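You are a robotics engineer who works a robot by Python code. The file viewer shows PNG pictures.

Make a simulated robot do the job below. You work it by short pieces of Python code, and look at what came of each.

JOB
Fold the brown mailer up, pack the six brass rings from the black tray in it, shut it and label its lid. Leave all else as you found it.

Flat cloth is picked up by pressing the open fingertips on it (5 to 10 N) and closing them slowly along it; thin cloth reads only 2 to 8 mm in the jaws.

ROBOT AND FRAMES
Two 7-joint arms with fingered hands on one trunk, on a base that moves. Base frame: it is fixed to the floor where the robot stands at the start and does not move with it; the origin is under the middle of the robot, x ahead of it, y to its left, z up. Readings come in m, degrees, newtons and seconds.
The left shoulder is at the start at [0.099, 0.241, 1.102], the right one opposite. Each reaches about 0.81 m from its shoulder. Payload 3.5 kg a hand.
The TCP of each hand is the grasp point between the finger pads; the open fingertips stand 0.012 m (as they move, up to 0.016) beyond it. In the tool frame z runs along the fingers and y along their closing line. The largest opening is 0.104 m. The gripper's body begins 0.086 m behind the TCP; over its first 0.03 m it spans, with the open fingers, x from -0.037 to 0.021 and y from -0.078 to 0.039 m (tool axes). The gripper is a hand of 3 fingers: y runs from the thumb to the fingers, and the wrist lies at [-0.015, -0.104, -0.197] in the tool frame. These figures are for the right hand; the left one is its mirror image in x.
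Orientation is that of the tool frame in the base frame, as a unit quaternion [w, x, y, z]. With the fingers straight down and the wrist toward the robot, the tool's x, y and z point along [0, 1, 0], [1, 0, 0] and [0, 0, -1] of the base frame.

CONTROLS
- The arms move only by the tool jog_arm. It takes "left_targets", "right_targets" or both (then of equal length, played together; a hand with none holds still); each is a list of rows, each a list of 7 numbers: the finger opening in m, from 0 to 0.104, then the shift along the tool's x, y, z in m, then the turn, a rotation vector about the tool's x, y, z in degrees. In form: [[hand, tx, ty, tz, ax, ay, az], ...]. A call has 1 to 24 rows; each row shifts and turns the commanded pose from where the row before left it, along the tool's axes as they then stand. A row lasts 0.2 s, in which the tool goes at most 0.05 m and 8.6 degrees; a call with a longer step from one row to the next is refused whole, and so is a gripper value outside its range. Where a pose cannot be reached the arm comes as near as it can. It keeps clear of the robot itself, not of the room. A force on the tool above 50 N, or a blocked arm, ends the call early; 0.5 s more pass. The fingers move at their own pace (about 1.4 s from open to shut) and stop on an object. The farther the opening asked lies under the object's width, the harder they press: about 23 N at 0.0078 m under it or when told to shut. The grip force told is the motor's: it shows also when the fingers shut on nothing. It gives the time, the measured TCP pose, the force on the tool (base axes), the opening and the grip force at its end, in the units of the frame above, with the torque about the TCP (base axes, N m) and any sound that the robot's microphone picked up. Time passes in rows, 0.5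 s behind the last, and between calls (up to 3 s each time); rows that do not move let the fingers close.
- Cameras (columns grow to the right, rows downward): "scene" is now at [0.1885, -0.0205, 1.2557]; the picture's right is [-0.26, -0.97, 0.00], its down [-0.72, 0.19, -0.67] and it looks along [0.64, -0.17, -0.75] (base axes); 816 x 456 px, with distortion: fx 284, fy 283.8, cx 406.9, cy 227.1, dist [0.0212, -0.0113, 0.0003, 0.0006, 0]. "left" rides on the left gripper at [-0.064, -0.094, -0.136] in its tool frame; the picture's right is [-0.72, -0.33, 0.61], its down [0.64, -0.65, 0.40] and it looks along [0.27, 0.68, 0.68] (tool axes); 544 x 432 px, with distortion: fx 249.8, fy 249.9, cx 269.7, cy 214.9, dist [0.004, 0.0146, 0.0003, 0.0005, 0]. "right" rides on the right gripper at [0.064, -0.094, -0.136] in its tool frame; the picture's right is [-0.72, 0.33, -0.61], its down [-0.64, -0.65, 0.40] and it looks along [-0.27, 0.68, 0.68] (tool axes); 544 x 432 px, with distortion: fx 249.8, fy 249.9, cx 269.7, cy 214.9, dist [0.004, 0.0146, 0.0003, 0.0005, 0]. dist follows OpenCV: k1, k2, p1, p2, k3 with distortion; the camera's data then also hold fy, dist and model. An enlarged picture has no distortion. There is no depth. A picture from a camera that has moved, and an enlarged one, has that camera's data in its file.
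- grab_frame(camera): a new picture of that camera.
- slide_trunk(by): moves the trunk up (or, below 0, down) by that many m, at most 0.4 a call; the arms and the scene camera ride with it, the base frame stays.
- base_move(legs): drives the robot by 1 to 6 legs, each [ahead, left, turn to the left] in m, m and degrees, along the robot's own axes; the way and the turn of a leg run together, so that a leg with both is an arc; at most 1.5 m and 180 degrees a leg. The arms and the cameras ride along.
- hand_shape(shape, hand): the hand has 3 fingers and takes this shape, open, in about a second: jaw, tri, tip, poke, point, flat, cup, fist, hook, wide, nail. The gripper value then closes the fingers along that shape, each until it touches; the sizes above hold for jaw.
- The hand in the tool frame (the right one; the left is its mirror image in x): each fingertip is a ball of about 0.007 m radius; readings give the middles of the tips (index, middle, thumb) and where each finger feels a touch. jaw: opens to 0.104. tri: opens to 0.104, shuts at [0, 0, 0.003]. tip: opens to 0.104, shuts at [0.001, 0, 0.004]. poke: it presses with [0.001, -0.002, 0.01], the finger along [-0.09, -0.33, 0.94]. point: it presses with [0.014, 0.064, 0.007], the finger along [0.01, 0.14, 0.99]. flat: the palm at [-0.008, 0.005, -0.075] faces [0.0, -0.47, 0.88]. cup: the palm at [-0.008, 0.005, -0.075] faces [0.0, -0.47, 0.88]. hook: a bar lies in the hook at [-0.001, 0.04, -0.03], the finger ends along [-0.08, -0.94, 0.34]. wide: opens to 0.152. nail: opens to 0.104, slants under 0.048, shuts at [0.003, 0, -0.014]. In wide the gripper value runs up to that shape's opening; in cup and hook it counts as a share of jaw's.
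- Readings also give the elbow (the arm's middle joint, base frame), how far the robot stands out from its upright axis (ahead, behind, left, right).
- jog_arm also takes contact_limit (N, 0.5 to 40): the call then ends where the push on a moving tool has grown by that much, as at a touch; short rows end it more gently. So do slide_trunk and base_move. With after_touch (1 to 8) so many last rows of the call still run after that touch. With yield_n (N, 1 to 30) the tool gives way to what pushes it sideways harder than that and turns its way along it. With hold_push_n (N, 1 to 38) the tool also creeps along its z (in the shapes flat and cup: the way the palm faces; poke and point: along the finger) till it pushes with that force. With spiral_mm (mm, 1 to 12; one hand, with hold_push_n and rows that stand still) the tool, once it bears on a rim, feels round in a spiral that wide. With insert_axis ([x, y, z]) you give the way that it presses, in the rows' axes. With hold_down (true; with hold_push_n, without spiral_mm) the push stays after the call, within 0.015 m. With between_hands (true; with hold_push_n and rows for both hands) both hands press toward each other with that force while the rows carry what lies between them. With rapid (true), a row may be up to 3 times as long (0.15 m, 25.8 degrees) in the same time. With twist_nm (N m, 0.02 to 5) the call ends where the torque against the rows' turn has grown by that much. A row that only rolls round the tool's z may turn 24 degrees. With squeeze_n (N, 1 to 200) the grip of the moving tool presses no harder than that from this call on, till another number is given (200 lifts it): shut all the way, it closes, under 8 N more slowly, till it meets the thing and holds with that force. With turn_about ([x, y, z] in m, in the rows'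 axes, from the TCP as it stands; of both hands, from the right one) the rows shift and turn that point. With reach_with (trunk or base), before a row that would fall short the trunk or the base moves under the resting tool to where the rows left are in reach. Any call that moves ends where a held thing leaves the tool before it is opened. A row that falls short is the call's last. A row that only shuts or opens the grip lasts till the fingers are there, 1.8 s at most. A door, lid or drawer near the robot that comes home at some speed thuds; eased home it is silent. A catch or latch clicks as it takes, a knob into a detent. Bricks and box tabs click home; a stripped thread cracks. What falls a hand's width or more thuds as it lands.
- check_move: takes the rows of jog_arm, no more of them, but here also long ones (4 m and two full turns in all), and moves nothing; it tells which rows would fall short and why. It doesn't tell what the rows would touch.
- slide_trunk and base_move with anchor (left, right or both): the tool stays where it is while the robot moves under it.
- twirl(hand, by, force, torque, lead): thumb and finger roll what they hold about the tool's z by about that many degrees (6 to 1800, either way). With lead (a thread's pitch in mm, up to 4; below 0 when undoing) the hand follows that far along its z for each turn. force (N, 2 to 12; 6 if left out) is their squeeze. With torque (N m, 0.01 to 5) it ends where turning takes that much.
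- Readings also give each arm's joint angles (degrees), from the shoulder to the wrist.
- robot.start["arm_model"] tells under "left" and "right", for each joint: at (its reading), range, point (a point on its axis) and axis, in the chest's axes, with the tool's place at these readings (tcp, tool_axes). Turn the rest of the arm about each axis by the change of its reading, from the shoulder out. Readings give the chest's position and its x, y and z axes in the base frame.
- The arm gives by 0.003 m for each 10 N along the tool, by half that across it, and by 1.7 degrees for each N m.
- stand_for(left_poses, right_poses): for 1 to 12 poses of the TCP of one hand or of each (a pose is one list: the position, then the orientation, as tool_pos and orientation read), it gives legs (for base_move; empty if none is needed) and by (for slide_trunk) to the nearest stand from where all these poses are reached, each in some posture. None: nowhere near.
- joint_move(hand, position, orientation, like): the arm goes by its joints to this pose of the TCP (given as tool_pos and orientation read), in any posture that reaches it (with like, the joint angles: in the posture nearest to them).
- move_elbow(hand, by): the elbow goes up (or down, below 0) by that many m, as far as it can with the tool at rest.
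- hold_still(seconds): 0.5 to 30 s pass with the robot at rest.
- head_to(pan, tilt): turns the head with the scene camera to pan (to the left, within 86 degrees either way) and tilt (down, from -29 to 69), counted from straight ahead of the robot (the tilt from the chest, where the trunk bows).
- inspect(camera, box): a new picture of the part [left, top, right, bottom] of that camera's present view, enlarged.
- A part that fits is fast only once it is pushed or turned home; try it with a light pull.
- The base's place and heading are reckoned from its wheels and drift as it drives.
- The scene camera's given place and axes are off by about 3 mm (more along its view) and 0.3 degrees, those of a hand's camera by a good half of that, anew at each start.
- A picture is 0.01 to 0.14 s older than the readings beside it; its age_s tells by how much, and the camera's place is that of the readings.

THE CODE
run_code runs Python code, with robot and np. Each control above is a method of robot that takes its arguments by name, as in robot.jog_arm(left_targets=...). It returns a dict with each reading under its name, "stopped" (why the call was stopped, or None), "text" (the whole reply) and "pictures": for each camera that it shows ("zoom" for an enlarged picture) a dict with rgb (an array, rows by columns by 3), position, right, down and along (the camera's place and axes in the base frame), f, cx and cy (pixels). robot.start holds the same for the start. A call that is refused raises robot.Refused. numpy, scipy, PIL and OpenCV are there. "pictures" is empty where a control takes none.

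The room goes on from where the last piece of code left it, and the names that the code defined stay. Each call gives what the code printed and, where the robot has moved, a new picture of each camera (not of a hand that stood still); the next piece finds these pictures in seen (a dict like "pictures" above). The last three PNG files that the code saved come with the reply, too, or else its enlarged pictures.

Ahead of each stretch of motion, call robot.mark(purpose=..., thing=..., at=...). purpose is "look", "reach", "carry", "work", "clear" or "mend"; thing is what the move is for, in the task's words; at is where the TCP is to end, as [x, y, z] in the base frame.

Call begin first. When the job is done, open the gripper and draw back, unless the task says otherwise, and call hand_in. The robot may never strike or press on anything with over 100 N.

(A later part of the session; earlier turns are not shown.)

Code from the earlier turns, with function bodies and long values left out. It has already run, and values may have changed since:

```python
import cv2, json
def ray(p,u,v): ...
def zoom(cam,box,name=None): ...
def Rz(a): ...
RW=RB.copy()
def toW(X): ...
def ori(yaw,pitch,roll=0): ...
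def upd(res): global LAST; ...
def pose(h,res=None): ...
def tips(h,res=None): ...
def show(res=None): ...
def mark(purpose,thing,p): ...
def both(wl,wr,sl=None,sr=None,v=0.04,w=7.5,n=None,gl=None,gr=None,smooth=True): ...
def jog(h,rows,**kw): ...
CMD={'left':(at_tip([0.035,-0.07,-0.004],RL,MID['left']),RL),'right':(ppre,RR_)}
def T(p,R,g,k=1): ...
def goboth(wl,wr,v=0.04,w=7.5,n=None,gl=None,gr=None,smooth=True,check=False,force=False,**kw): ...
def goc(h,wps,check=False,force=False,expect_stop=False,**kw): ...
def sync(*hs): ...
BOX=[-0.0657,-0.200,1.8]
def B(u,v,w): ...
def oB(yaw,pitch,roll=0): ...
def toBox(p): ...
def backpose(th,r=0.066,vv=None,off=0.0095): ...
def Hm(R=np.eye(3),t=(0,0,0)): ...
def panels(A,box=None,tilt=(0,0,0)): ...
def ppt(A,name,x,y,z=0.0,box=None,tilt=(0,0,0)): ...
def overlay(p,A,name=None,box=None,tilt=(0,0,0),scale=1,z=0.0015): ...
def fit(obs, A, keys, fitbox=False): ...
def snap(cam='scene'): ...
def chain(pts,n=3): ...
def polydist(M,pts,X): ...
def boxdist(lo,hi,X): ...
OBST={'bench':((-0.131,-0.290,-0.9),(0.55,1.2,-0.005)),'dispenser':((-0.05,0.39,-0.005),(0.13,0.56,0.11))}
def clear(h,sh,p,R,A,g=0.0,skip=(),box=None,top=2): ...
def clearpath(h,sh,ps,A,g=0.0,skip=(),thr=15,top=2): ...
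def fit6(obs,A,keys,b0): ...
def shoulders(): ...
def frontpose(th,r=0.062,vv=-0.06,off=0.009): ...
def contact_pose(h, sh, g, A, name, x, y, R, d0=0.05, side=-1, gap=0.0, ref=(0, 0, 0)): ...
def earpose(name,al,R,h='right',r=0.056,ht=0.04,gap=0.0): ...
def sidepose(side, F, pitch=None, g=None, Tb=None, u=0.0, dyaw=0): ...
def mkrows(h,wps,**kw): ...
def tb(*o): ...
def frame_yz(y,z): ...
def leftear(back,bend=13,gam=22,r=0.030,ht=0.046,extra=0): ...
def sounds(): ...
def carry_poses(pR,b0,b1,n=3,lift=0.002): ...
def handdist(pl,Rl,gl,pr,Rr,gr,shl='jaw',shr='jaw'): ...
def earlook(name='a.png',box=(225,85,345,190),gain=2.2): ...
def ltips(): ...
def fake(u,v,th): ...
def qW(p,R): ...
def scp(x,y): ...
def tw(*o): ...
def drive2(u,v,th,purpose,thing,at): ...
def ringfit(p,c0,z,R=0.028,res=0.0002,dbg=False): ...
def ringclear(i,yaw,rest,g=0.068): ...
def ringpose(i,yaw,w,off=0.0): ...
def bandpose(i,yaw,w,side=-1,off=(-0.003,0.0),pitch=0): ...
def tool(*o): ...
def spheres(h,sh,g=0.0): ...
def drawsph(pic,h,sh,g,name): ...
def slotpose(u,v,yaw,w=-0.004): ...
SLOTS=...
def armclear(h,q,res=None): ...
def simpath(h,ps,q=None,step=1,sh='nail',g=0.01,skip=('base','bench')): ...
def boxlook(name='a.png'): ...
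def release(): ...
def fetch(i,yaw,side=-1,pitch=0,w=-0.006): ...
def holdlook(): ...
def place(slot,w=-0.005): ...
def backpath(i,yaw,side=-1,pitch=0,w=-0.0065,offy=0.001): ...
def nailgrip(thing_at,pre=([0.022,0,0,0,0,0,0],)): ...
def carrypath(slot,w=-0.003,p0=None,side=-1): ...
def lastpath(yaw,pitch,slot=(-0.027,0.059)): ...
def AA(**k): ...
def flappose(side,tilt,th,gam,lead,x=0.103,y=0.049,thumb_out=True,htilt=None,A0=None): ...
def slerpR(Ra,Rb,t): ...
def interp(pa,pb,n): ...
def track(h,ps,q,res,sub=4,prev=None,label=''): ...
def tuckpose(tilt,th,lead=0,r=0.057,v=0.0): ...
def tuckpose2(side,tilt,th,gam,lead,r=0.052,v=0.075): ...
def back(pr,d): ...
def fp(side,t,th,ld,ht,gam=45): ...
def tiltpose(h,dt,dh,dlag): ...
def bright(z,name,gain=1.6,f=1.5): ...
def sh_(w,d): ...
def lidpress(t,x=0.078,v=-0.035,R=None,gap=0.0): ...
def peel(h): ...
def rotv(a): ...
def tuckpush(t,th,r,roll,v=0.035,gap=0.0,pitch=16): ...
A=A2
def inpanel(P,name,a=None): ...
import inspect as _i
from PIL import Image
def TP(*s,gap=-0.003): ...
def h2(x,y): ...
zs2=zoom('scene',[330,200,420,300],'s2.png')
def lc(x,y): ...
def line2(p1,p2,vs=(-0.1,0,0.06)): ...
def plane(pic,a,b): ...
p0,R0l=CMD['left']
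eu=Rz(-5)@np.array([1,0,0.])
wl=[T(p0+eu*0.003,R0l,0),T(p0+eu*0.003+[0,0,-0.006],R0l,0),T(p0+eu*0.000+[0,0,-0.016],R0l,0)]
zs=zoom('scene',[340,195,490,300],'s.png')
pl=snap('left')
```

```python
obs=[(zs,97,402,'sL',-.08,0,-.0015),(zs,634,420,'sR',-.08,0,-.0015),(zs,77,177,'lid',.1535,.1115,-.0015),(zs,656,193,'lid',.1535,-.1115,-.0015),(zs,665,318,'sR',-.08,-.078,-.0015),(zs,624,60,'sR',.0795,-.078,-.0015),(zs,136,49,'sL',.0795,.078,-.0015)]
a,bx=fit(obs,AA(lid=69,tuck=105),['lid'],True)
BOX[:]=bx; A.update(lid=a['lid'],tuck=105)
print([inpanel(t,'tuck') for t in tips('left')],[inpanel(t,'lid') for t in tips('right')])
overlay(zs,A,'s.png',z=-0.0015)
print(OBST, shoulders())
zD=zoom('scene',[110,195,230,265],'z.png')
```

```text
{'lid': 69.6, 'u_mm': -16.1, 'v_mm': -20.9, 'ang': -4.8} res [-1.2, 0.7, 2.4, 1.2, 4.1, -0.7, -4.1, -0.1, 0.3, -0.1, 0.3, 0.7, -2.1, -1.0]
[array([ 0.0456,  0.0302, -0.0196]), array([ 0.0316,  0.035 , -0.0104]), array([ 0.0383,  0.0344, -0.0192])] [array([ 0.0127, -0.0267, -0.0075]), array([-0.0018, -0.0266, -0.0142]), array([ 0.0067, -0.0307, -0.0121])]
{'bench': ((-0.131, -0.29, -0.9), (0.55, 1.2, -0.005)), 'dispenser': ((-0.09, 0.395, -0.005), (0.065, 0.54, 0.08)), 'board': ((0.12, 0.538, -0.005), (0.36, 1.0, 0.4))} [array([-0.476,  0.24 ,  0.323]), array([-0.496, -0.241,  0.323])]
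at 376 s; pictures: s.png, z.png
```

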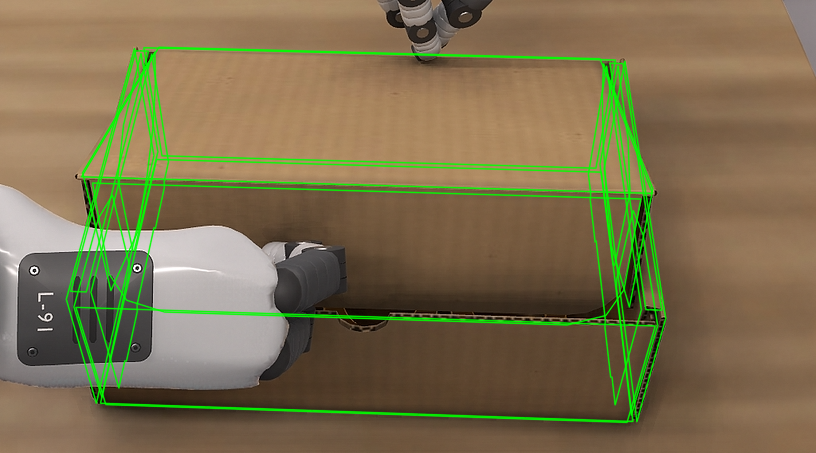

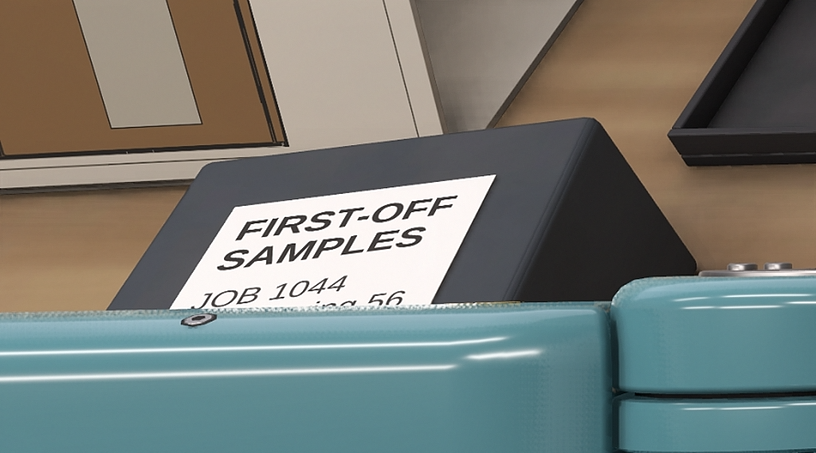

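```python
pL,RL=CMD['left']
Rg=ori(7,88); pg=np.array([-0.070,0.458,0.073])
def seg(wps,n=6):
    out=[]
    for (p0,R0_),(p1,R1_) in zip(wps[:-1],wps[1:]):
        for s in np.linspace(0,1,n+1)[1:]: out.append((p0+(p1-p0)*s,slerpR(R0_,R1_,s)))
    return out
W=[(pL,RL),(pL+[-0.03,0.01,0.005],RL),(np.array([-0.16,0.25,0.11]),ori(-45,55,25)),(pg-Rg[:,2]*0.07,Rg),(pg,Rg)]
q=simpath('left',seg(W,4),sh='jaw',g=0.0,skip=())
Rp=oB(0,62); pp=B(-0.03,-0.019,0.125)
A0=dict(A); A.update(lid=90,tuck=90)
W=[(pg,Rg),(pg+[-0.03,0,0.05],ori(7,80)),(np.array([-0.08,0.2,0.16]),ori(0,68)),(pp,Rp)]
q=simpath('left',seg(W,4),q=q,sh='jaw',g=0.0,skip=())
A.update(A0)
```

```text
0 [-0.105  0.023  0.097] [  85.   52. -100.  129.   27.  -21.   -3.] 0.0 [-0.26  0.45  0.28] [(131, 'lid'), (133, 'tuck')] [(8, 'tuck', 'mid')]
1 [-0.113  0.025  0.098] [  84.   53. -100.  131.   27.  -22.   -2.] 0.0 [-0.27  0.45  0.28] [(138, 'lid'), (140, 'tuck')] [(16, 'front', 'thumb')]
2 [-0.12   0.028  0.099] [ 84.  54. -99. 133.  26. -23.  -2.] 0.0 [-0.27  0.46  0.27] [(145, 'lid'), (147, 'tuck')] [(22, 'front', 'thumb')]
3 [-0.128  0.03   0.1  ] [ 83.  55. -99. 135.  25. -24.  -2.] 0.0 [-0.28  0.46  0.27] [(152, 'lid'), (154, 'tuck')] [(29, 'front', 'thumb')]
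4 [-0.136  0.085  0.103] [ 67.  70. -88. 138.  12. -14.   8.] 0.0 [-0.35  0.51  0.26] [(187, 'dispenser'), (188, 'bench')] [(41, 'front', 'thumb')]
5 [-0.144  0.14   0.105] [ 13.  77. -38. 138.  -9.  -1.  28.] 0.0 [-0.43  0.53  0.24] [(172, 'dispenser'), (182, 'bench')] [(59, 'front', 'mid')]
6 [-0.152  0.195  0.108] [-34.  69.   9. 135.  -6.  12.  28.] 0.0 [-0.51  0.52  0.22] [(171, 'dispenser'), (182, 'bench')] [(98, 'sL', 'idx')]
7 [-0.16  0.25  0.11] [-47.  59.  24. 131.  -3.  23.  30.] 0.0 [-0.57  0.51  0.21] [(185, 'dispenser'), (187, 'bench')] [(104, 'bench', 'thumb')]
8 [-0.155  0.3    0.101] [-42.  44.  22. 123.  -1.  32.  25.] 0.0 [-0.61  0.46  0.16] [(181, 'bench'), (200, 'dispenser')] [(93, 'bench', 'thumb')]
9 [-0.15   0.35   0.093] [-37.  32.  22. 115.   2.  39.  22.] 0.0 [-0.62  0.42  0.12] [(178, 'bench'), (212, 'dispenser')] [(61, 'dispenser', 'mid')]
10 [-0.145  0.4    0.084] [-30.  23.  23. 107.   6.  45.  19.] 0.0 [-0.61  0.37  0.09] [(173, 'bench'), (213, 'dispenser')] [(43, 'dispenser', 'mid')]
11 [-0.139  0.449  0.075] [-23.  15.  26.  99.  11.  48.  17.] 0.0 [-0.59  0.34  0.06] [(162, 'bench'), (203, 'dispenser')] [(38, 'dispenser', 'idx')]
12 [-0.122  0.452  0.075] [-20.  16.  25.  97.  11.  47.  17.] 0.0 [-0.57  0.34  0.05] [(144, 'bench'), (186, 'dispenser')] [(20, 'dispenser', 'idx')]
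13 [-0.105  0.454  0.074] [-16.  17.  24.  94.  11.  46.  17.] 0.0 [-0.56  0.34  0.05] [(127, 'bench'), (169, 'dispenser')] [(3, 'dispenser', 'idx')]
14 [-0.087  0.456  0.074] [-13.  18.  23.  92.  10.  46.  17.] 0.0 [-0.54  0.35  0.05] [(109, 'bench'), (151, 'dispenser')] [(-8, 'dispenser', 'thumb')]
15 [-0.07   0.458  0.073] [-10.  19.  22.  89.  10.  45.  16.] 0.0 [-0.52  0.35  0.04] [(92, 'bench'), (134, 'dispenser')] [(-9, 'dispenser', 'thumb')]
0 [-0.078  0.458  0.085] [-13.  19.  23.  95.  11.  40.  17.] 0.0 [-0.54  0.35  0.05] [(103, 'bench'), (144, 'dispenser')] [(-8, 'dispenser', 'thumb')]
1 [-0.085  0.458  0.098] [-16.  20.  25. 101.  12.  35.  17.] 0.0 [-0.55  0.36  0.05] [(115, 'bench'), (154, 'dispenser')] [(-3, 'dispenser', 'thumb')]
2 [-0.092  0.458  0.11 ] [-19.  20.  27. 106.  12.  30.  18.] 0.0 [-0.57  0.36  0.06] [(128, 'bench'), (165, 'dispenser')] [(12, 'dispenser', 'thumb')]
3 [-0.1    0.458  0.123] [-22.  20.  29. 111.  13.  25.  19.] 0.0 [-0.58  0.36  0.07] [(143, 'bench'), (175, 'dispenser')] [(27, 'dispenser', 'thumb')]
4 [-0.095  0.394  0.132] [-22.  15.  24. 122.  11.  15.  14.] 0.0 [-0.58  0.33  0.06] [(149, 'bench'), (173, 'dispenser')] [(34, 'dispenser', 'thumb')]
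5 [-0.09   0.329  0.142] [-21.   9.  17. 130.   7.   5.   9.] 0.0 [-0.58  0.3   0.05] [(156, 'bench'), (181, 'dispenser')] [(75, 'dispenser', 'thumb')]
6 [-0.085  0.264  0.151] [-18.   3.   8. 136.   2.  -4.   4.] 0.0 [-0.57  0.26  0.04] [(165, 'bench'), (203, 'dispenser')] [(134, 'bench', 'thumb')]
7 [-0.08  0.2   0.16] [-16.  -5.  -2. 140.  -4. -13.  -2.] 0.0 [-0.56  0.22  0.03] [(174, 'bench'), (200, 'efL')] [(107, 'sL', 'thumb')]
8 [-0.072  0.141  0.151] [-15. -13. -10. 135. -11. -12.  -7.] 0.0 [-0.56  0.17  0.04] [(166, 'bench'), (172, 'front')] [(62, 'sL', 'thumb')]
9 [-0.064  0.081  0.142] [-15. -22. -17. 129. -17.  -9. -11.] 0.0 [-0.55  0.12  0.05] [(156, 'front'), (157, 'efL')] [(43, 'lid', 'thumb')]
10 [-0.056  0.022  0.133] [-12. -23. -25. 121. -64. -12.  33.] 0.0 [-0.54  0.11  0.05] [(143, 'front'), (149, 'lid')] [(34, 'lid', 'thumb')]
11 [-0.048 -0.037  0.124] [ -6. -23. -32. 111. -86. -20.  54.] 0.0 [-0.51  0.11  0.05] [(129, 'front'), (136, 'lid')] [(26, 'lid', 'thumb')]
at 376 s; pictures: none, as the robot has not moved
```

```python
Rr=oB(95,8)
def LP(t,x=0.128,v=-0.012,gap=0.0,R=None):
    p,R=lidpress(t,x=x,v=v,R=Rr if R is None else R,gap=gap); return p,R
pr0,Rr0=pose('right')
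w1=LP(69.6,0.03,-0.025,0.008); w2=LP(69.6,0.115,-0.016,0.007); w3=LP(70.5,0.128)
for w in (w1,w2,w3): print(w[0].round(4),clear('right','jaw',*w,A),handdist(*CMD['left'],0,*w,0))
for t in (75,80,85,90): print(t,LP(t)[0].round(4))
ps=goc('right',[T(*w1,0),T(*w2,0),T(*w3,0),T(*LP(80),0),T(*LP(90),0)],check=True,v=0.03)
simpath('right',ps,sh='jaw',g=0)
Rg=ori(7,88); pg=np.array([-0.070,0.458,0.073]); pL,RL=CMD['left']
WL=[T(pL+[-0.03,0.01,0.005],RL,0),T(np.array([-0.16,0.25,0.11]),ori(-45,55,25),0.015),T(pg-Rg[:,2]*0.08,Rg,0.03)]
rows,ps=mkrows('left',WL,start=CMD['left'],v=0.04,w=7.5,g0=0)
print(len(rows)); print(robot.check_move(left_targets=rows[:24])['text'])
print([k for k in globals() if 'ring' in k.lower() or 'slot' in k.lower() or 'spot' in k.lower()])
```

```text
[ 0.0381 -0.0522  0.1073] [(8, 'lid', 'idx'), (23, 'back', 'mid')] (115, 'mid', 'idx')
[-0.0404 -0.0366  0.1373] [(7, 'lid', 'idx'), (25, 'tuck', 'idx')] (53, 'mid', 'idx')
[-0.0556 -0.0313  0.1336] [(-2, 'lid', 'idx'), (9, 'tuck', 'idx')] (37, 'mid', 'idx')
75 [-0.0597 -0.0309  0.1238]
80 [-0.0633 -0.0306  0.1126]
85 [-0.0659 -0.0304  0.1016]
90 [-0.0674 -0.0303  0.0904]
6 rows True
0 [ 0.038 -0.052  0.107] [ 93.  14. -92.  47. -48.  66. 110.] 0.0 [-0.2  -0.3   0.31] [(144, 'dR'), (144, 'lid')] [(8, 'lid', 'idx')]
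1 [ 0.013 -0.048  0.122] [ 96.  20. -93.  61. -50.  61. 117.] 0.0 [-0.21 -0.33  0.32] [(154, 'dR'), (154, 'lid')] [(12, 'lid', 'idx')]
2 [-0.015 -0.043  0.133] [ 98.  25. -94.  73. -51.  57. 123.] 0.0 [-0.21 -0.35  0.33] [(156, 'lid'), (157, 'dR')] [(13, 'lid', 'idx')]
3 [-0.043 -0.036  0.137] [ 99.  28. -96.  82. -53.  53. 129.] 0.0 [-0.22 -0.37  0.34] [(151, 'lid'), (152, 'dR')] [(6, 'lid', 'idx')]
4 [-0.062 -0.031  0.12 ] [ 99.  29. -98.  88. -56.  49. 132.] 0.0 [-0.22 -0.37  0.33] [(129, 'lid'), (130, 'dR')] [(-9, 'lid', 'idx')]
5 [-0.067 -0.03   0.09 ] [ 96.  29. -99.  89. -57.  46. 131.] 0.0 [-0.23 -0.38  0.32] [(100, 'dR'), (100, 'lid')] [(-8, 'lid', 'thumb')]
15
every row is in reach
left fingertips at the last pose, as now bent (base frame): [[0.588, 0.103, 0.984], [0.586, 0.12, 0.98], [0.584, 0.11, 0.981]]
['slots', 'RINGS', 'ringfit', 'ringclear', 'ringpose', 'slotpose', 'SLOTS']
at 376 s; pictures: scene
```

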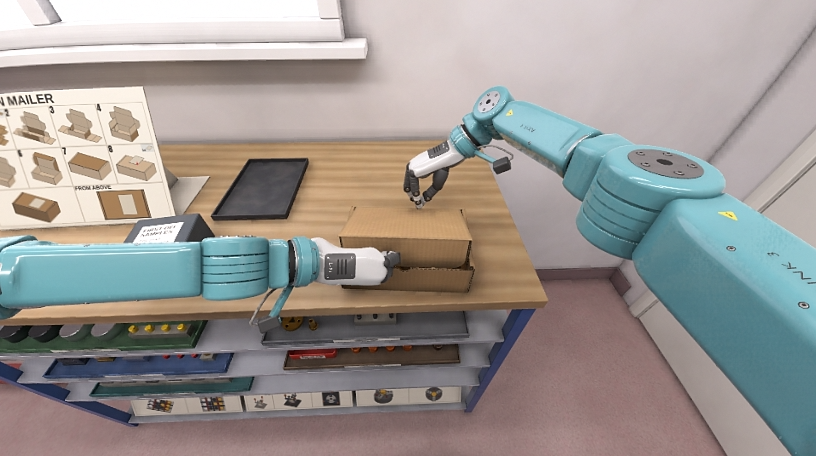

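```python
print(SLOTS)
mark('reach','front of the lid',w3[0])
pLb=pL-eu*0.003
goboth([T(pLb,RL,0)]*3,[T(*w1,0),T(*w2,0),T(*w3,0)],v=0.025)
show()
WL=[T(pL+[-0.03,0.01,0.005],RL,0),T(np.array([-0.16,0.25,0.11]),ori(-45,55,25),0.015),T(pg-Rg[:,2]*0.08,Rg,0.03)]
WR=[T(*LP(71.5),0),T(*LP(79),0),T(*LP(85.5),0)]
mark('work','press the lid shut',WR[-1][0])
a_,b_,pa,pb=both(WL,WR,sl=CMD['left'],sr=CMD['right'],v=0.035,w=7.0,n=None,gl=0,gr=0,smooth=True)
print(len(a_),[round(handdist(*x,0,*y,0)[0]) for x,y in zip(pa,pb)][:6])
res=goboth(WL,WR,v=0.035,w=7.0,gl=0,gr=0)
show()
zs=zoom('scene',[330,195,490,305],'s.png')
```

```text
[(0.035, -0.066, -65), (-0.025, -0.066, -75), (0.035, -0.005, -60), (-0.025, -0.005, -75), (0.031, 0.059, -24), (-0.027, 0.058, -45)]
t 377.3 stopped None []
left p [-0.1007  0.021   0.0932] ypr [-94.2  15.9  46.2] F [-0.7  0.2  0. ] w 0.0 22.8 jaw q [84.1, 51.4, -100.0, 128.3, 27.0, -21.0, -2.8]
   tips [[-0.1023, 0.0163, 0.0871], [-0.0918, 0.0188, 0.0999], [-0.1007, 0.0203, 0.0943]] []
right p [-0.0551 -0.0336  0.1346] ypr [89.8  8.  -0.3] F [ 1.5 -0.5  2.6] w 0.0001 23.0 jaw q [99.7, 29.1, -96.7, 86.7, -55.0, 50.3, 132.1]
   tips [[-0.0608, -0.0309, 0.131], [-0.0449, -0.0324, 0.1321], [-0.0541, -0.0356, 0.1332]] []
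16 [64, 81, 105, 136, 173, 209]
t 381.7 stopped None []
left p [-0.1516  0.4485  0.0729] ypr [ 7.1 88.3 -0.1] F [-0.4 -0.7  0.2] w 0.0301 0.0 jaw q [-20.4, 7.9, 32.7, 98.9, -2.6, 49.3, 28.4]
   tips [[-0.1458, 0.443, 0.095], [-0.1481, 0.4597, 0.095], [-0.1494, 0.4488, 0.0505]] []
right p [-0.0657 -0.0314  0.0999] ypr [90.   7.9  0.1] F [0.3 0.5 1.7] w 0.0001 22.8 jaw q [96.4, 29.6, -98.6, 89.0, -57.3, 46.4, 131.7]
   tips [[-0.0715, -0.0288, 0.0963], [-0.0556, -0.0303, 0.0973], [-0.0646, -0.0324, 0.0989]] []
at 382 s; pictures: scene, right, left, s.png
```

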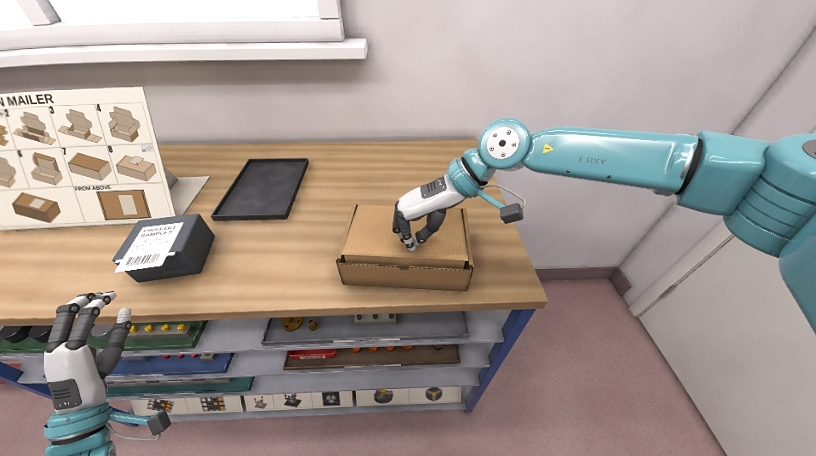

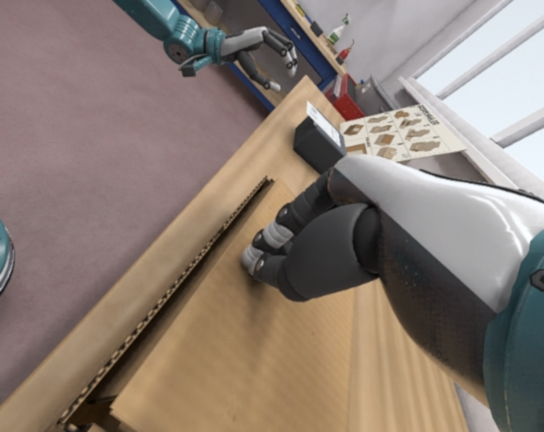

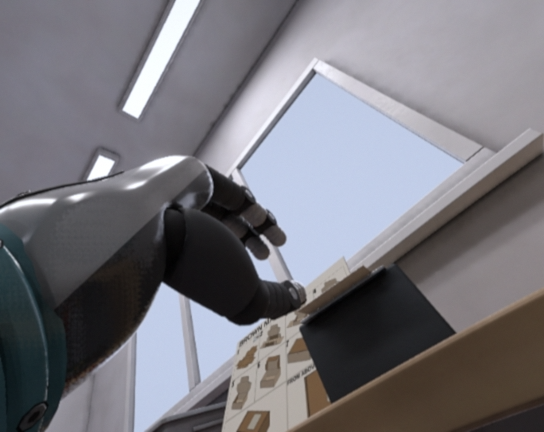

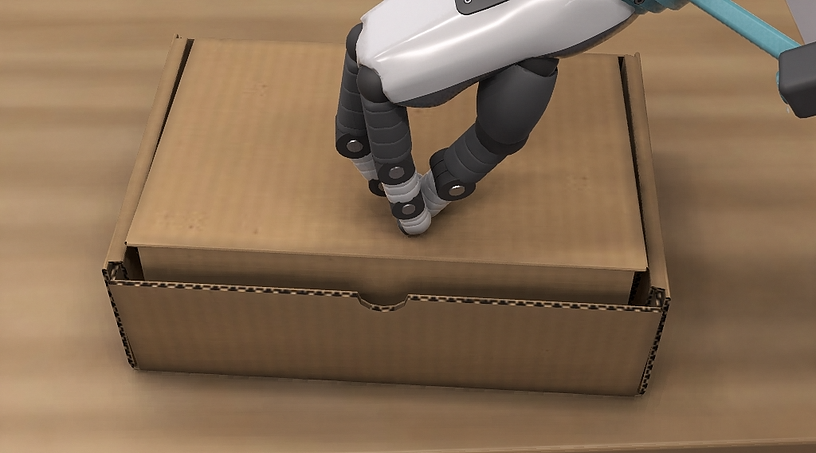

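```python
pe,_=LP(92)
mark('work','press the lid home',pe)
res=goc('right',[T(pe,Rr,0)],v=0.004,contact_limit=10,expect_stop=True)
show(); print(res['text'][:600])
zs=zoom('scene',[330,195,490,305],'s.png')
```

```text
t 382.8 stopped None []
left p [-0.1515  0.4482  0.073 ] ypr [ 7.1 88.2 -0. ] F [-0.3  0.4 -0.3] w 0.0301 0.0 jaw q [-20.5, 7.9, 32.7, 99.1, -2.7, 49.2, 28.4]
   tips [[-0.1457, 0.4427, 0.095], [-0.148, 0.4594, 0.0952], [-0.1494, 0.4485, 0.0506]] []
right p [-0.0675 -0.0303  0.0857] ypr [90.   8.   0.1] F [0.1 0.8 2. ] w 0.0001 22.9 jaw q [95.0, 29.5, -99.2, 88.9, -57.9, 45.2, 130.9]
   tips [[-0.0733, -0.0277, 0.0821], [-0.0574, -0.0292, 0.0831], [-0.0664, -0.0313, 0.0847]] []
time_s: 382.8
left_tool_pos: [0.5826, 0.1092, 0.9785]
left_orientation: [0.495, 0.511, 0.505, 0.489]
left_wrist_force: [-0.2, 0.4, -0.3]
left_torque: [0.04, -0.04, 0.02]
left_gripper_width: 0.0301
left_finger_force: 0.0
left_shape: jaw
left_fingertips: [[-0.0062, 0.0222, 0.0044], [0.0107, 0.0223, 0.0042], [0.0001, -0.0223, 0.0029]]
left_joint angles: [-20.5, 7.9, 32.7, 99.1, -2.7, 49.2, 28.4]
left_elbow: [0.1333, 0.0201, 0.9545]
right_tool_pos: [0.6009, -0.3763, 0.9912]
right_orientation: [0.004, 0.068, 0.995, 0.07]
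right_wrist_force: [0.2, 0.8, 2.0]
right_torque: [0.03, 0.0, -0.03]
right_grip
at 383 s; pictures: scene, right, s.png
```

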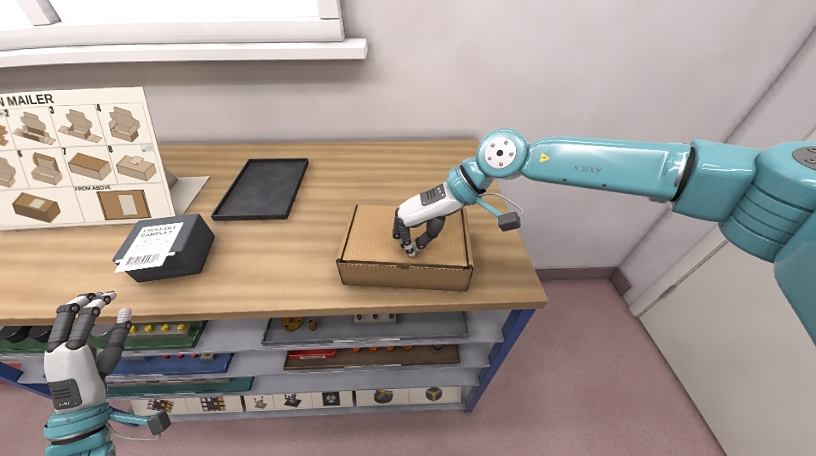

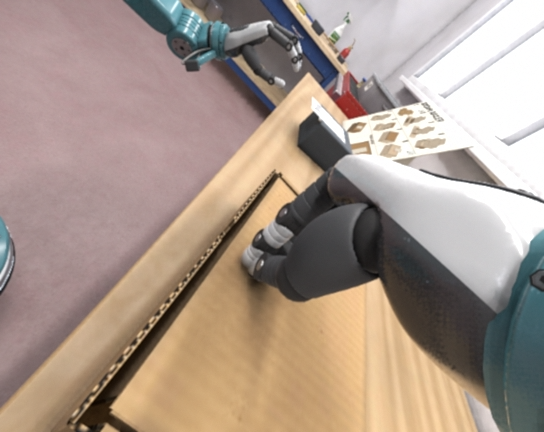

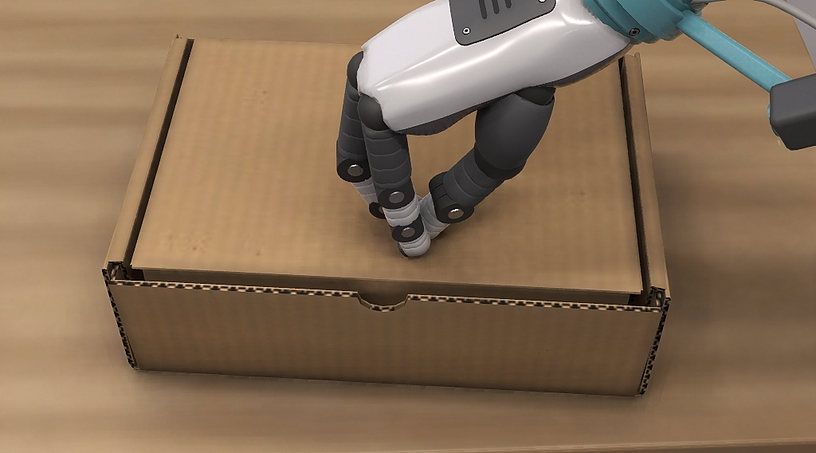

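```python
res=goc('right',[T(pe+[0,0,-0.007],Rr,0)],v=0.002,contact_limit=6,expect_stop=True)
show()
zs=zoom('scene',[330,195,490,305],'s.png')
zD=zoom('scene',[100,205,230,290],'z.png')
zDl=zoom('left',[270,230,430,350],'l.png')
```

```text
t 384.5 stopped stopped in row 4 (right hand): the force on the tool changed by as much as was asked; the commanded pose now lies on the row's line, as far along as the tool got []
left p [-0.1514  0.4482  0.073 ] ypr [ 7.1 88.3 -0.1] F [ 0.   0.  -0.8] w 0.0301 0.0 jaw q [-20.5, 7.9, 32.7, 99.1, -2.7, 49.2, 28.4]
   tips [[-0.1456, 0.4427, 0.0951], [-0.1479, 0.4595, 0.0951], [-0.1492, 0.4485, 0.0506]] []
right p [-0.0666 -0.0312  0.083 ] ypr [90.   8.1 -0.3] F [-0.5 -0.7  1.8] w 0.0001 23.3 jaw q [94.7, 29.6, -99.3, 89.0, -58.3, 44.6, 130.8]
   tips [[-0.0724, -0.0286, 0.0794], [-0.0565, -0.0301, 0.0805], [-0.0655, -0.0322, 0.082]] []
at 384 s; pictures: scene, right, s.png, z.png, l.png
```

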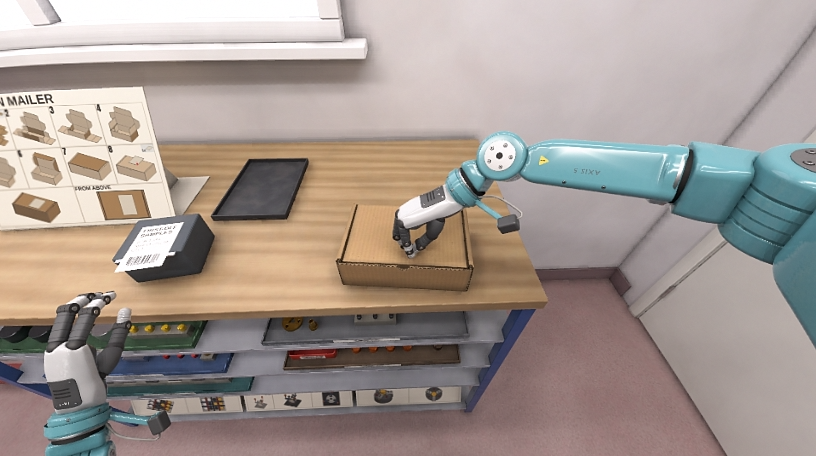

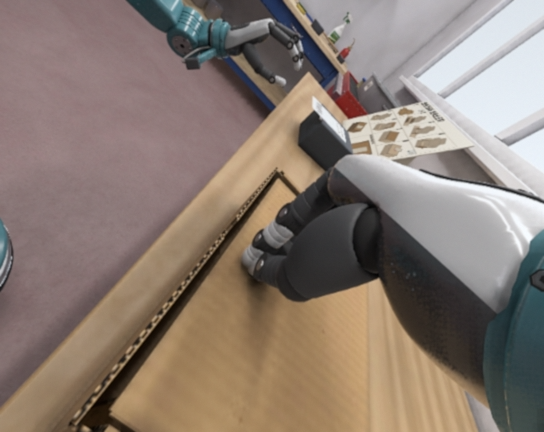

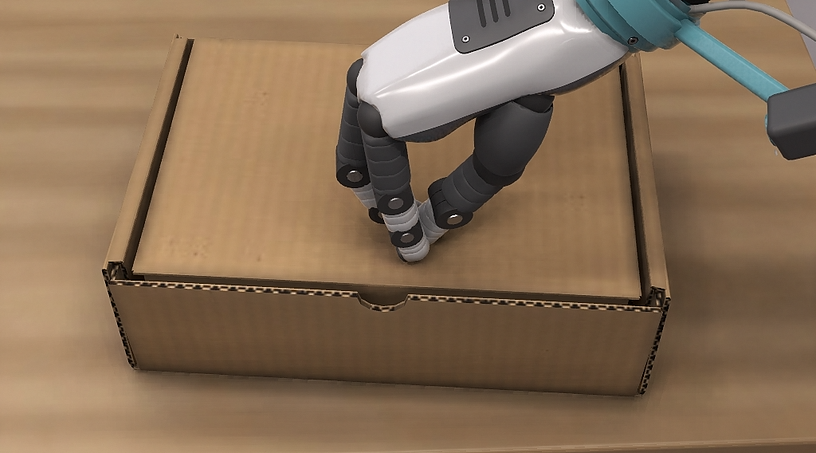

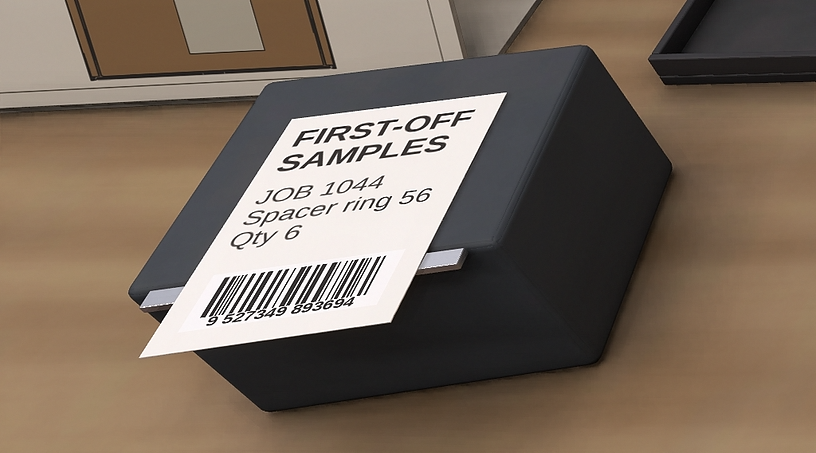

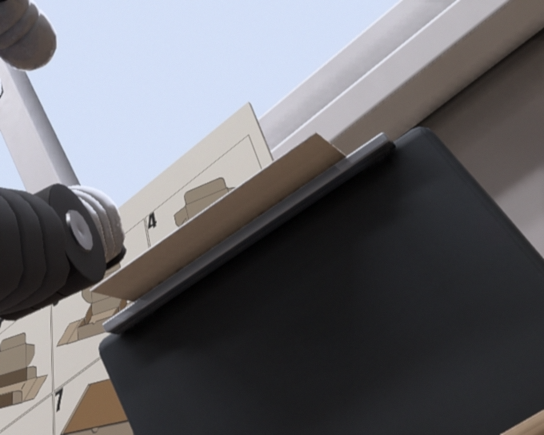

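```python
FL=tw((zD,139,357),(zDl,91,291)); FR=tw((zD,391,322),(zDl,317,134))
bL=tw((zD,141,305),(zDl,103,325)); bR=tw((zD,462,263),(zDl,383,133))
print(FL,FR,bL,bR)
zDr=zoom('right',[290,85,370,165],'r.png')
```

```text
(array([-0.08  ,  0.4972,  0.0703]), [0.0006, 0.0006]) (array([-0.0686,  0.4225,  0.0698]), [0.0003, 0.0003]) (array([-0.0571,  0.5127,  0.0695]), [0.0002, 0.0002]) (array([-0.0425,  0.4139,  0.069 ]), [0.0005, 0.0005])
at 384 s; pictures: r.png
```

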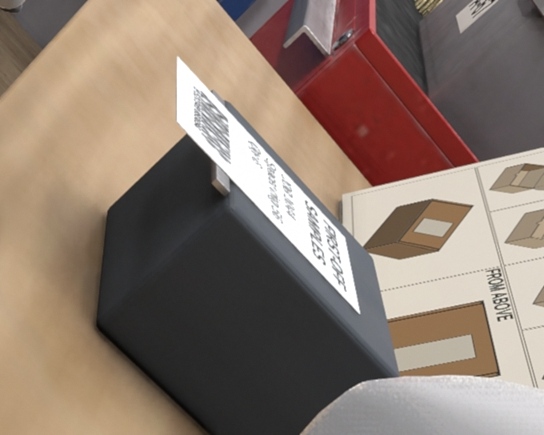

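```python
FL,FR,bL,bR=[x[0] for x in (FL,FR,bL,bR)]
print(tw((zD,139,357),(zDl,91,291),(zDr,177,56)),tw((zD,391,322),(zDl,317,134),(zDr,177,122)))
print(tw((zD,293,119),(zDr,350,236)),tw((zD,506,93),(zDr,360,312)))
def onw(p,u,v,w):
    o,d=ray(p,u,v); o=toW(o); d=d@RW; return o+d*(w-o[2])/d[2]
for w in (0.070,0.072):
    C=np.array([onw(zD,*x,w) for x in [(139,357),(391,322),(506,93),(293,119)]]); print(C.round(4),[round(np.linalg.norm(C[i]-C[(i+1)%4]),4) for i in range(4)],np.degrees(np.arctan2(*(C[2]+C[3]-C[0]-C[1])[[1,0]])))
zb=zoom('scene',[0,150,190,235],'b.png'); zb2=zoom('scene',[85,180,160,228],'b2.png')
```

```text
(array([-0.08  ,  0.4972,  0.0708]), [0.0005, 0.0009, 0.0008]) (array([-0.0684,  0.4226,  0.0704]), [0.0005, 0.0006, 0.0008])
(array([0.0327, 0.5134, 0.0724]), [0.0018, 0.0018]) (array([0.0429, 0.4392, 0.0715]), [0.0005, 0.0005])
[[-0.0799  0.4982  0.07  ]
 [-0.0687  0.4227  0.07  ]
 [ 0.0437  0.4404  0.07  ]
 [ 0.0326  0.5148  0.07  ]] [np.float64(0.0764), np.float64(0.1138), np.float64(0.0753), np.float64(0.1138)] 8.669834633684054
[[-0.0815  0.4958  0.072 ]
 [-0.0704  0.4206  0.072 ]
 [ 0.0416  0.4382  0.072 ]
 [ 0.0305  0.5123  0.072 ]] [np.float64(0.076), np.float64(0.1133), np.float64(0.075), np.float64(0.1132)] 8.669834633684093
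at 384 s; pictures: b.png, b2.png
```

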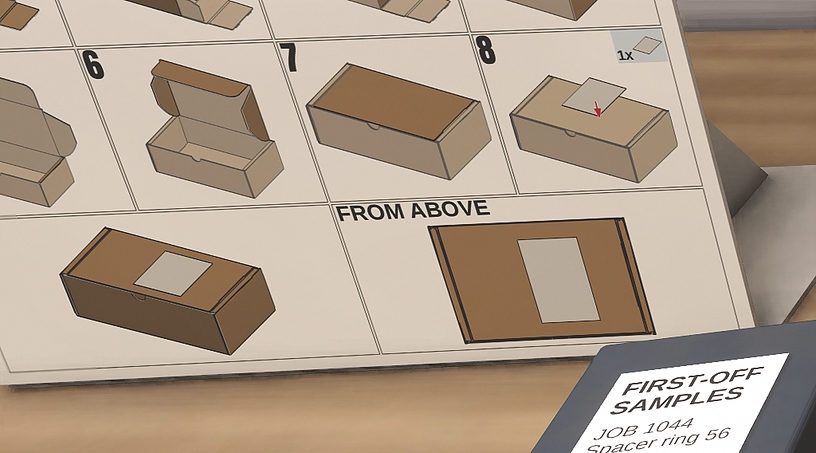

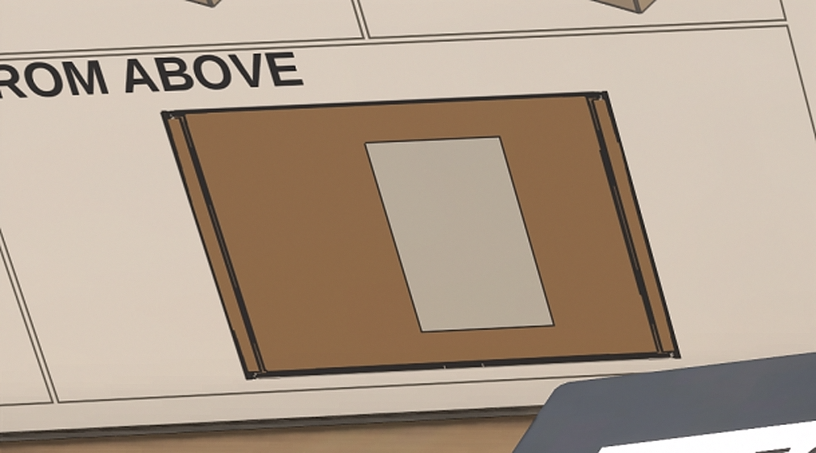

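```python
Hh=cv2.getPerspectiveTransform(np.float32([(162,112),(607,92),(680,357),(247,379)]),np.float32([(0.0800,0.124),(0.0800,-0.124),(-0.0810,-0.124),(-0.0810,0.124)]))
Q=cv2.perspectiveTransform(np.float32([[(365,143),(500,136),(554,325),(422,332)]]),Hh)[0]; print(Q.round(4),Q.mean(0))
yawL=8.7; eL=Rz(yawL)@np.array([1,0,0.])
Fm=(FL+FR)/2; Fm[2]=0.0703
Rg=ori(yawL,90); pg=Fm+eL*0.0095+[0,0,0.0012]
print(pg)
mark('reach','label',pg)
goc('left',[T(pg-eL*0.03,Rg,0.018),T(pg,Rg,0.018)],v=0.02,g0=0.03)
show()
zDl=zoom('left',[230,190,390,320],'l.png'); zD=zoom('scene',[90,215,210,300],'z.png')
```

```text
[[ 0.0566  0.0181]
 [ 0.057  -0.0577]
 [-0.0575 -0.0576]
 [-0.0578  0.0179]] [-0.0004 -0.0198]
[-0.0649  0.4613  0.0715]
t 385.9 stopped None []
left p [-0.0687  0.4617  0.0691] ypr [ 8.9 90.3 -0.1] F [-1.1 -0.5 -0.1] w 0.0163 0.0 jaw q [-4.6, 11.6, 29.0, 85.1, -4.0, 49.1, 24.6]
   tips [[-0.0641, 0.4559, 0.0841], [-0.0668, 0.4737, 0.0839], [-0.0661, 0.4613, 0.055]] []
right p [-0.0668 -0.0313  0.083 ] ypr [90.   8.2 -0.4] F [0.4 0.4 2.9] w 0.0001 22.6 jaw q [94.7, 29.6, -99.3, 89.1, -58.3, 44.5, 130.8]
   tips [[-0.0726, -0.0286, 0.0794], [-0.0567, -0.0301, 0.0805], [-0.0657, -0.0322, 0.082]] []
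at 386 s; pictures: scene, left, l.png, z.png
```

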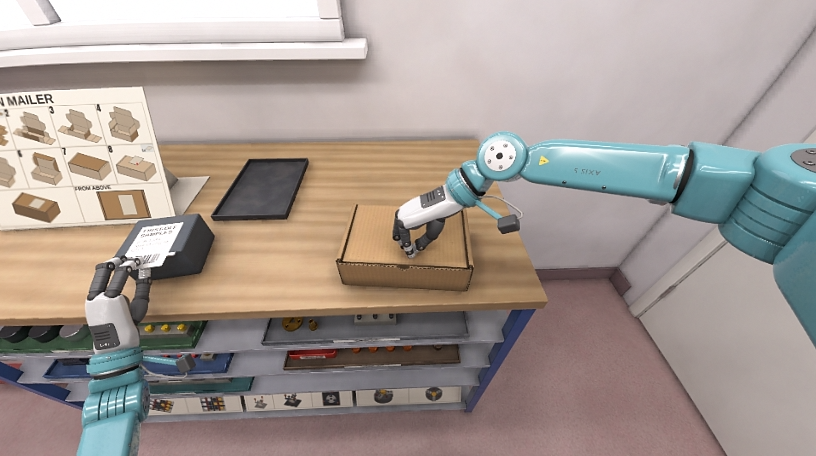

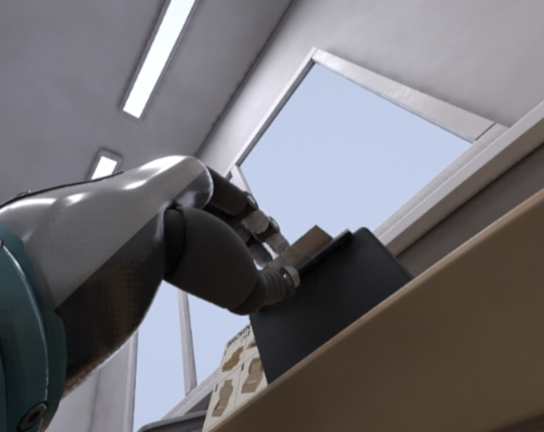

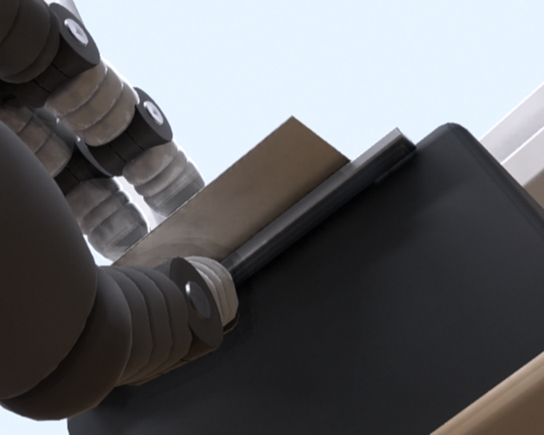

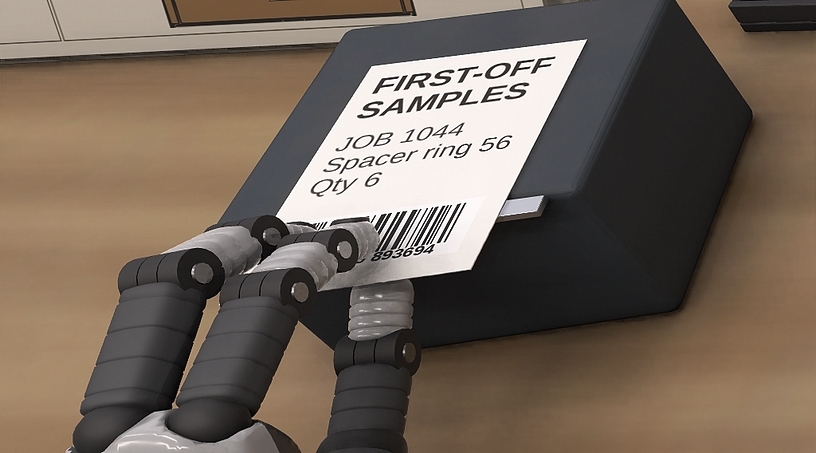

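```python
print([onw(zD,*x,0.0703).round(4) for x in [(470,270),(587,40),(371,66)]])
upd(robot.grab_frame(camera='left')) if False else None
CMD['left']=pose('left')
mark('reach','label',pg)
rows,_=mkrows('left',[T(pg,Rg,0.010)],start=CMD['left'],v=0.02,g0=0.018)
rows=rows+[[0.0,0,0,0,0,0,0]]*2
print(np.round(rows,4))
res=jog('left',rows,squeeze_n=14); CMD['left']=(pg.copy(),Rg)
show()
zDl=zoom('left',[230,190,390,320],'l.png'); zD=zoom('scene',[90,215,210,300],'z.png')
```

```text
[array([-0.0693,  0.4226,  0.0703]), array([0.0434, 0.4397, 0.0703]), array([0.0323, 0.5153, 0.0703])]
[[ 0.01   -0.0011  0.0024  0.0037  0.3428 -0.2459  0.1173]
 [ 0.      0.      0.      0.      0.      0.      0.    ]
 [ 0.      0.      0.      0.      0.      0.      0.    ]]
t 387.6 stopped None []
left p [-0.0625  0.4617  0.0715] ypr [ 8.7 89.8  0. ] F [1.2 1.1 1.5] w 0.0003 14.4 jaw q [-4.2, 11.9, 28.8, 85.5, -4.1, 47.7, 24.6]
   tips [[-0.0575, 0.4557, 0.0745], [-0.061, 0.4723, 0.0754], [-0.0604, 0.4618, 0.0646]] [('left_mean force', [0.05, 0.03, 1.03]), ('left_touch', [[-0.0064, -0.0004, 0.0036], [0.01, 0.0001, 0.0036], [0.0002, -0.0019, 0.0016]])]
right p [-0.0668 -0.0313  0.083 ] ypr [90.   8.2 -0.4] F [0.7 0.5 2.1] w 0.0001 22.8 jaw q [94.6, 29.6, -99.3, 89.1, -58.3, 44.5, 130.8]
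   tips [[-0.0726, -0.0286, 0.0794], [-0.0567, -0.0301, 0.0805], [-0.0657, -0.0322, 0.082]] [('right_mean force', [0.53, 0.36, 2.36])]
at 388 s; pictures: scene, left, l.png, z.png
```

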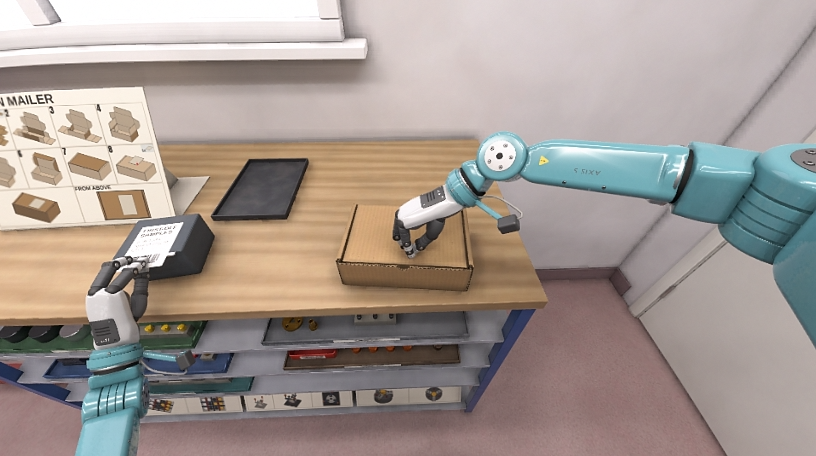

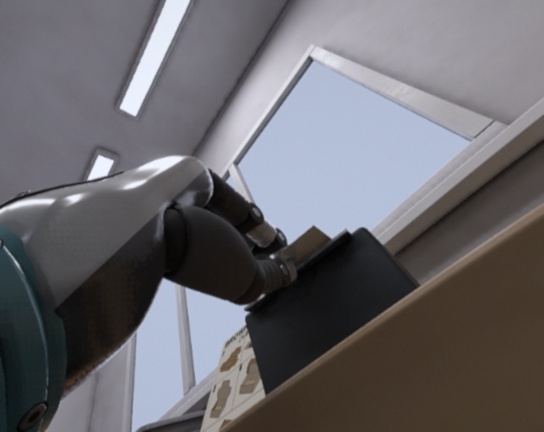

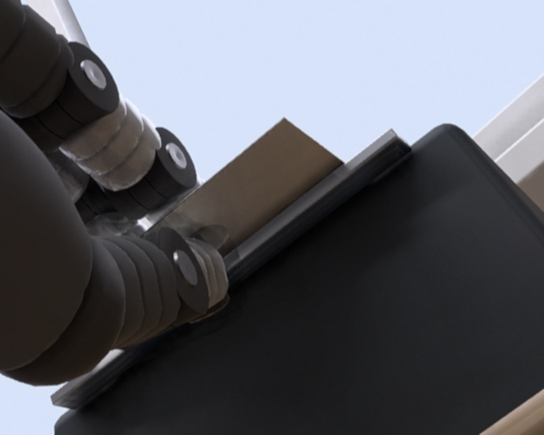

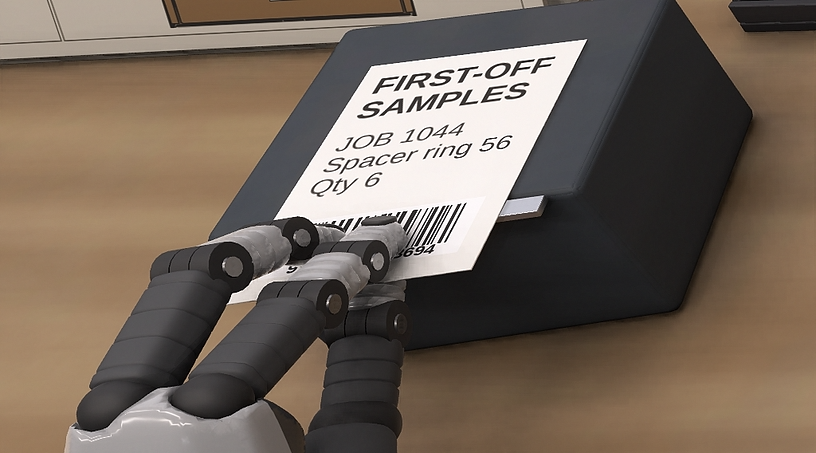

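```python
CMD['left']=pose('left'); pg1=CMD['left'][0].copy()
mark('work','draw the label off the dispenser',pg1-eL*0.03+[0,0,0.015])
res=goc('left',[T(pg1-eL*0.012+[0,0,0.003],Rg,0),T(pg1-eL*0.03+[0,0,0.015],Rg,0)],v=0.005,contact_limit=10,expect_stop=True)
show(); print([l for l in res['text'].split('\n') if 'sound' in l.lower()])
zDl=zoom('left',[230,150,430,310],'l.png'); zD=zoom('scene',[80,205,220,305],'z.png'); zDr=zoom('right',[280,70,380,170],'r.png')
```

```text
t 389.4 stopped None []
left p [-0.0916  0.4556  0.0863] ypr [ 8.8 89.8 -0.1] F [0.6 0.4 0.5] w 0.0003 14.1 jaw q [-10.3, 10.3, 30.4, 94.1, -3.3, 45.0, 25.6]
   tips [[-0.0867, 0.4499, 0.0891], [-0.0904, 0.4657, 0.0901], [-0.0894, 0.4557, 0.0794]] [('left_touch', [[-0.006, -0.0012, 0.0043], [0.0102, -0.0006, 0.0037], [0.0, -0.0021, 0.0031]])]
right p [-0.0669 -0.0314  0.0829] ypr [90.   8.2 -0.4] F [-0.3  0.6  3.6] w 0.0001 22.8 jaw q [94.6, 29.6, -99.3, 89.1, -58.3, 44.5, 130.8]
   tips [[-0.0726, -0.0287, 0.0793], [-0.0567, -0.0302, 0.0804], [-0.0658, -0.0323, 0.0819]] []
[]
at 389 s; pictures: scene, left, l.png, z.png, r.png
```

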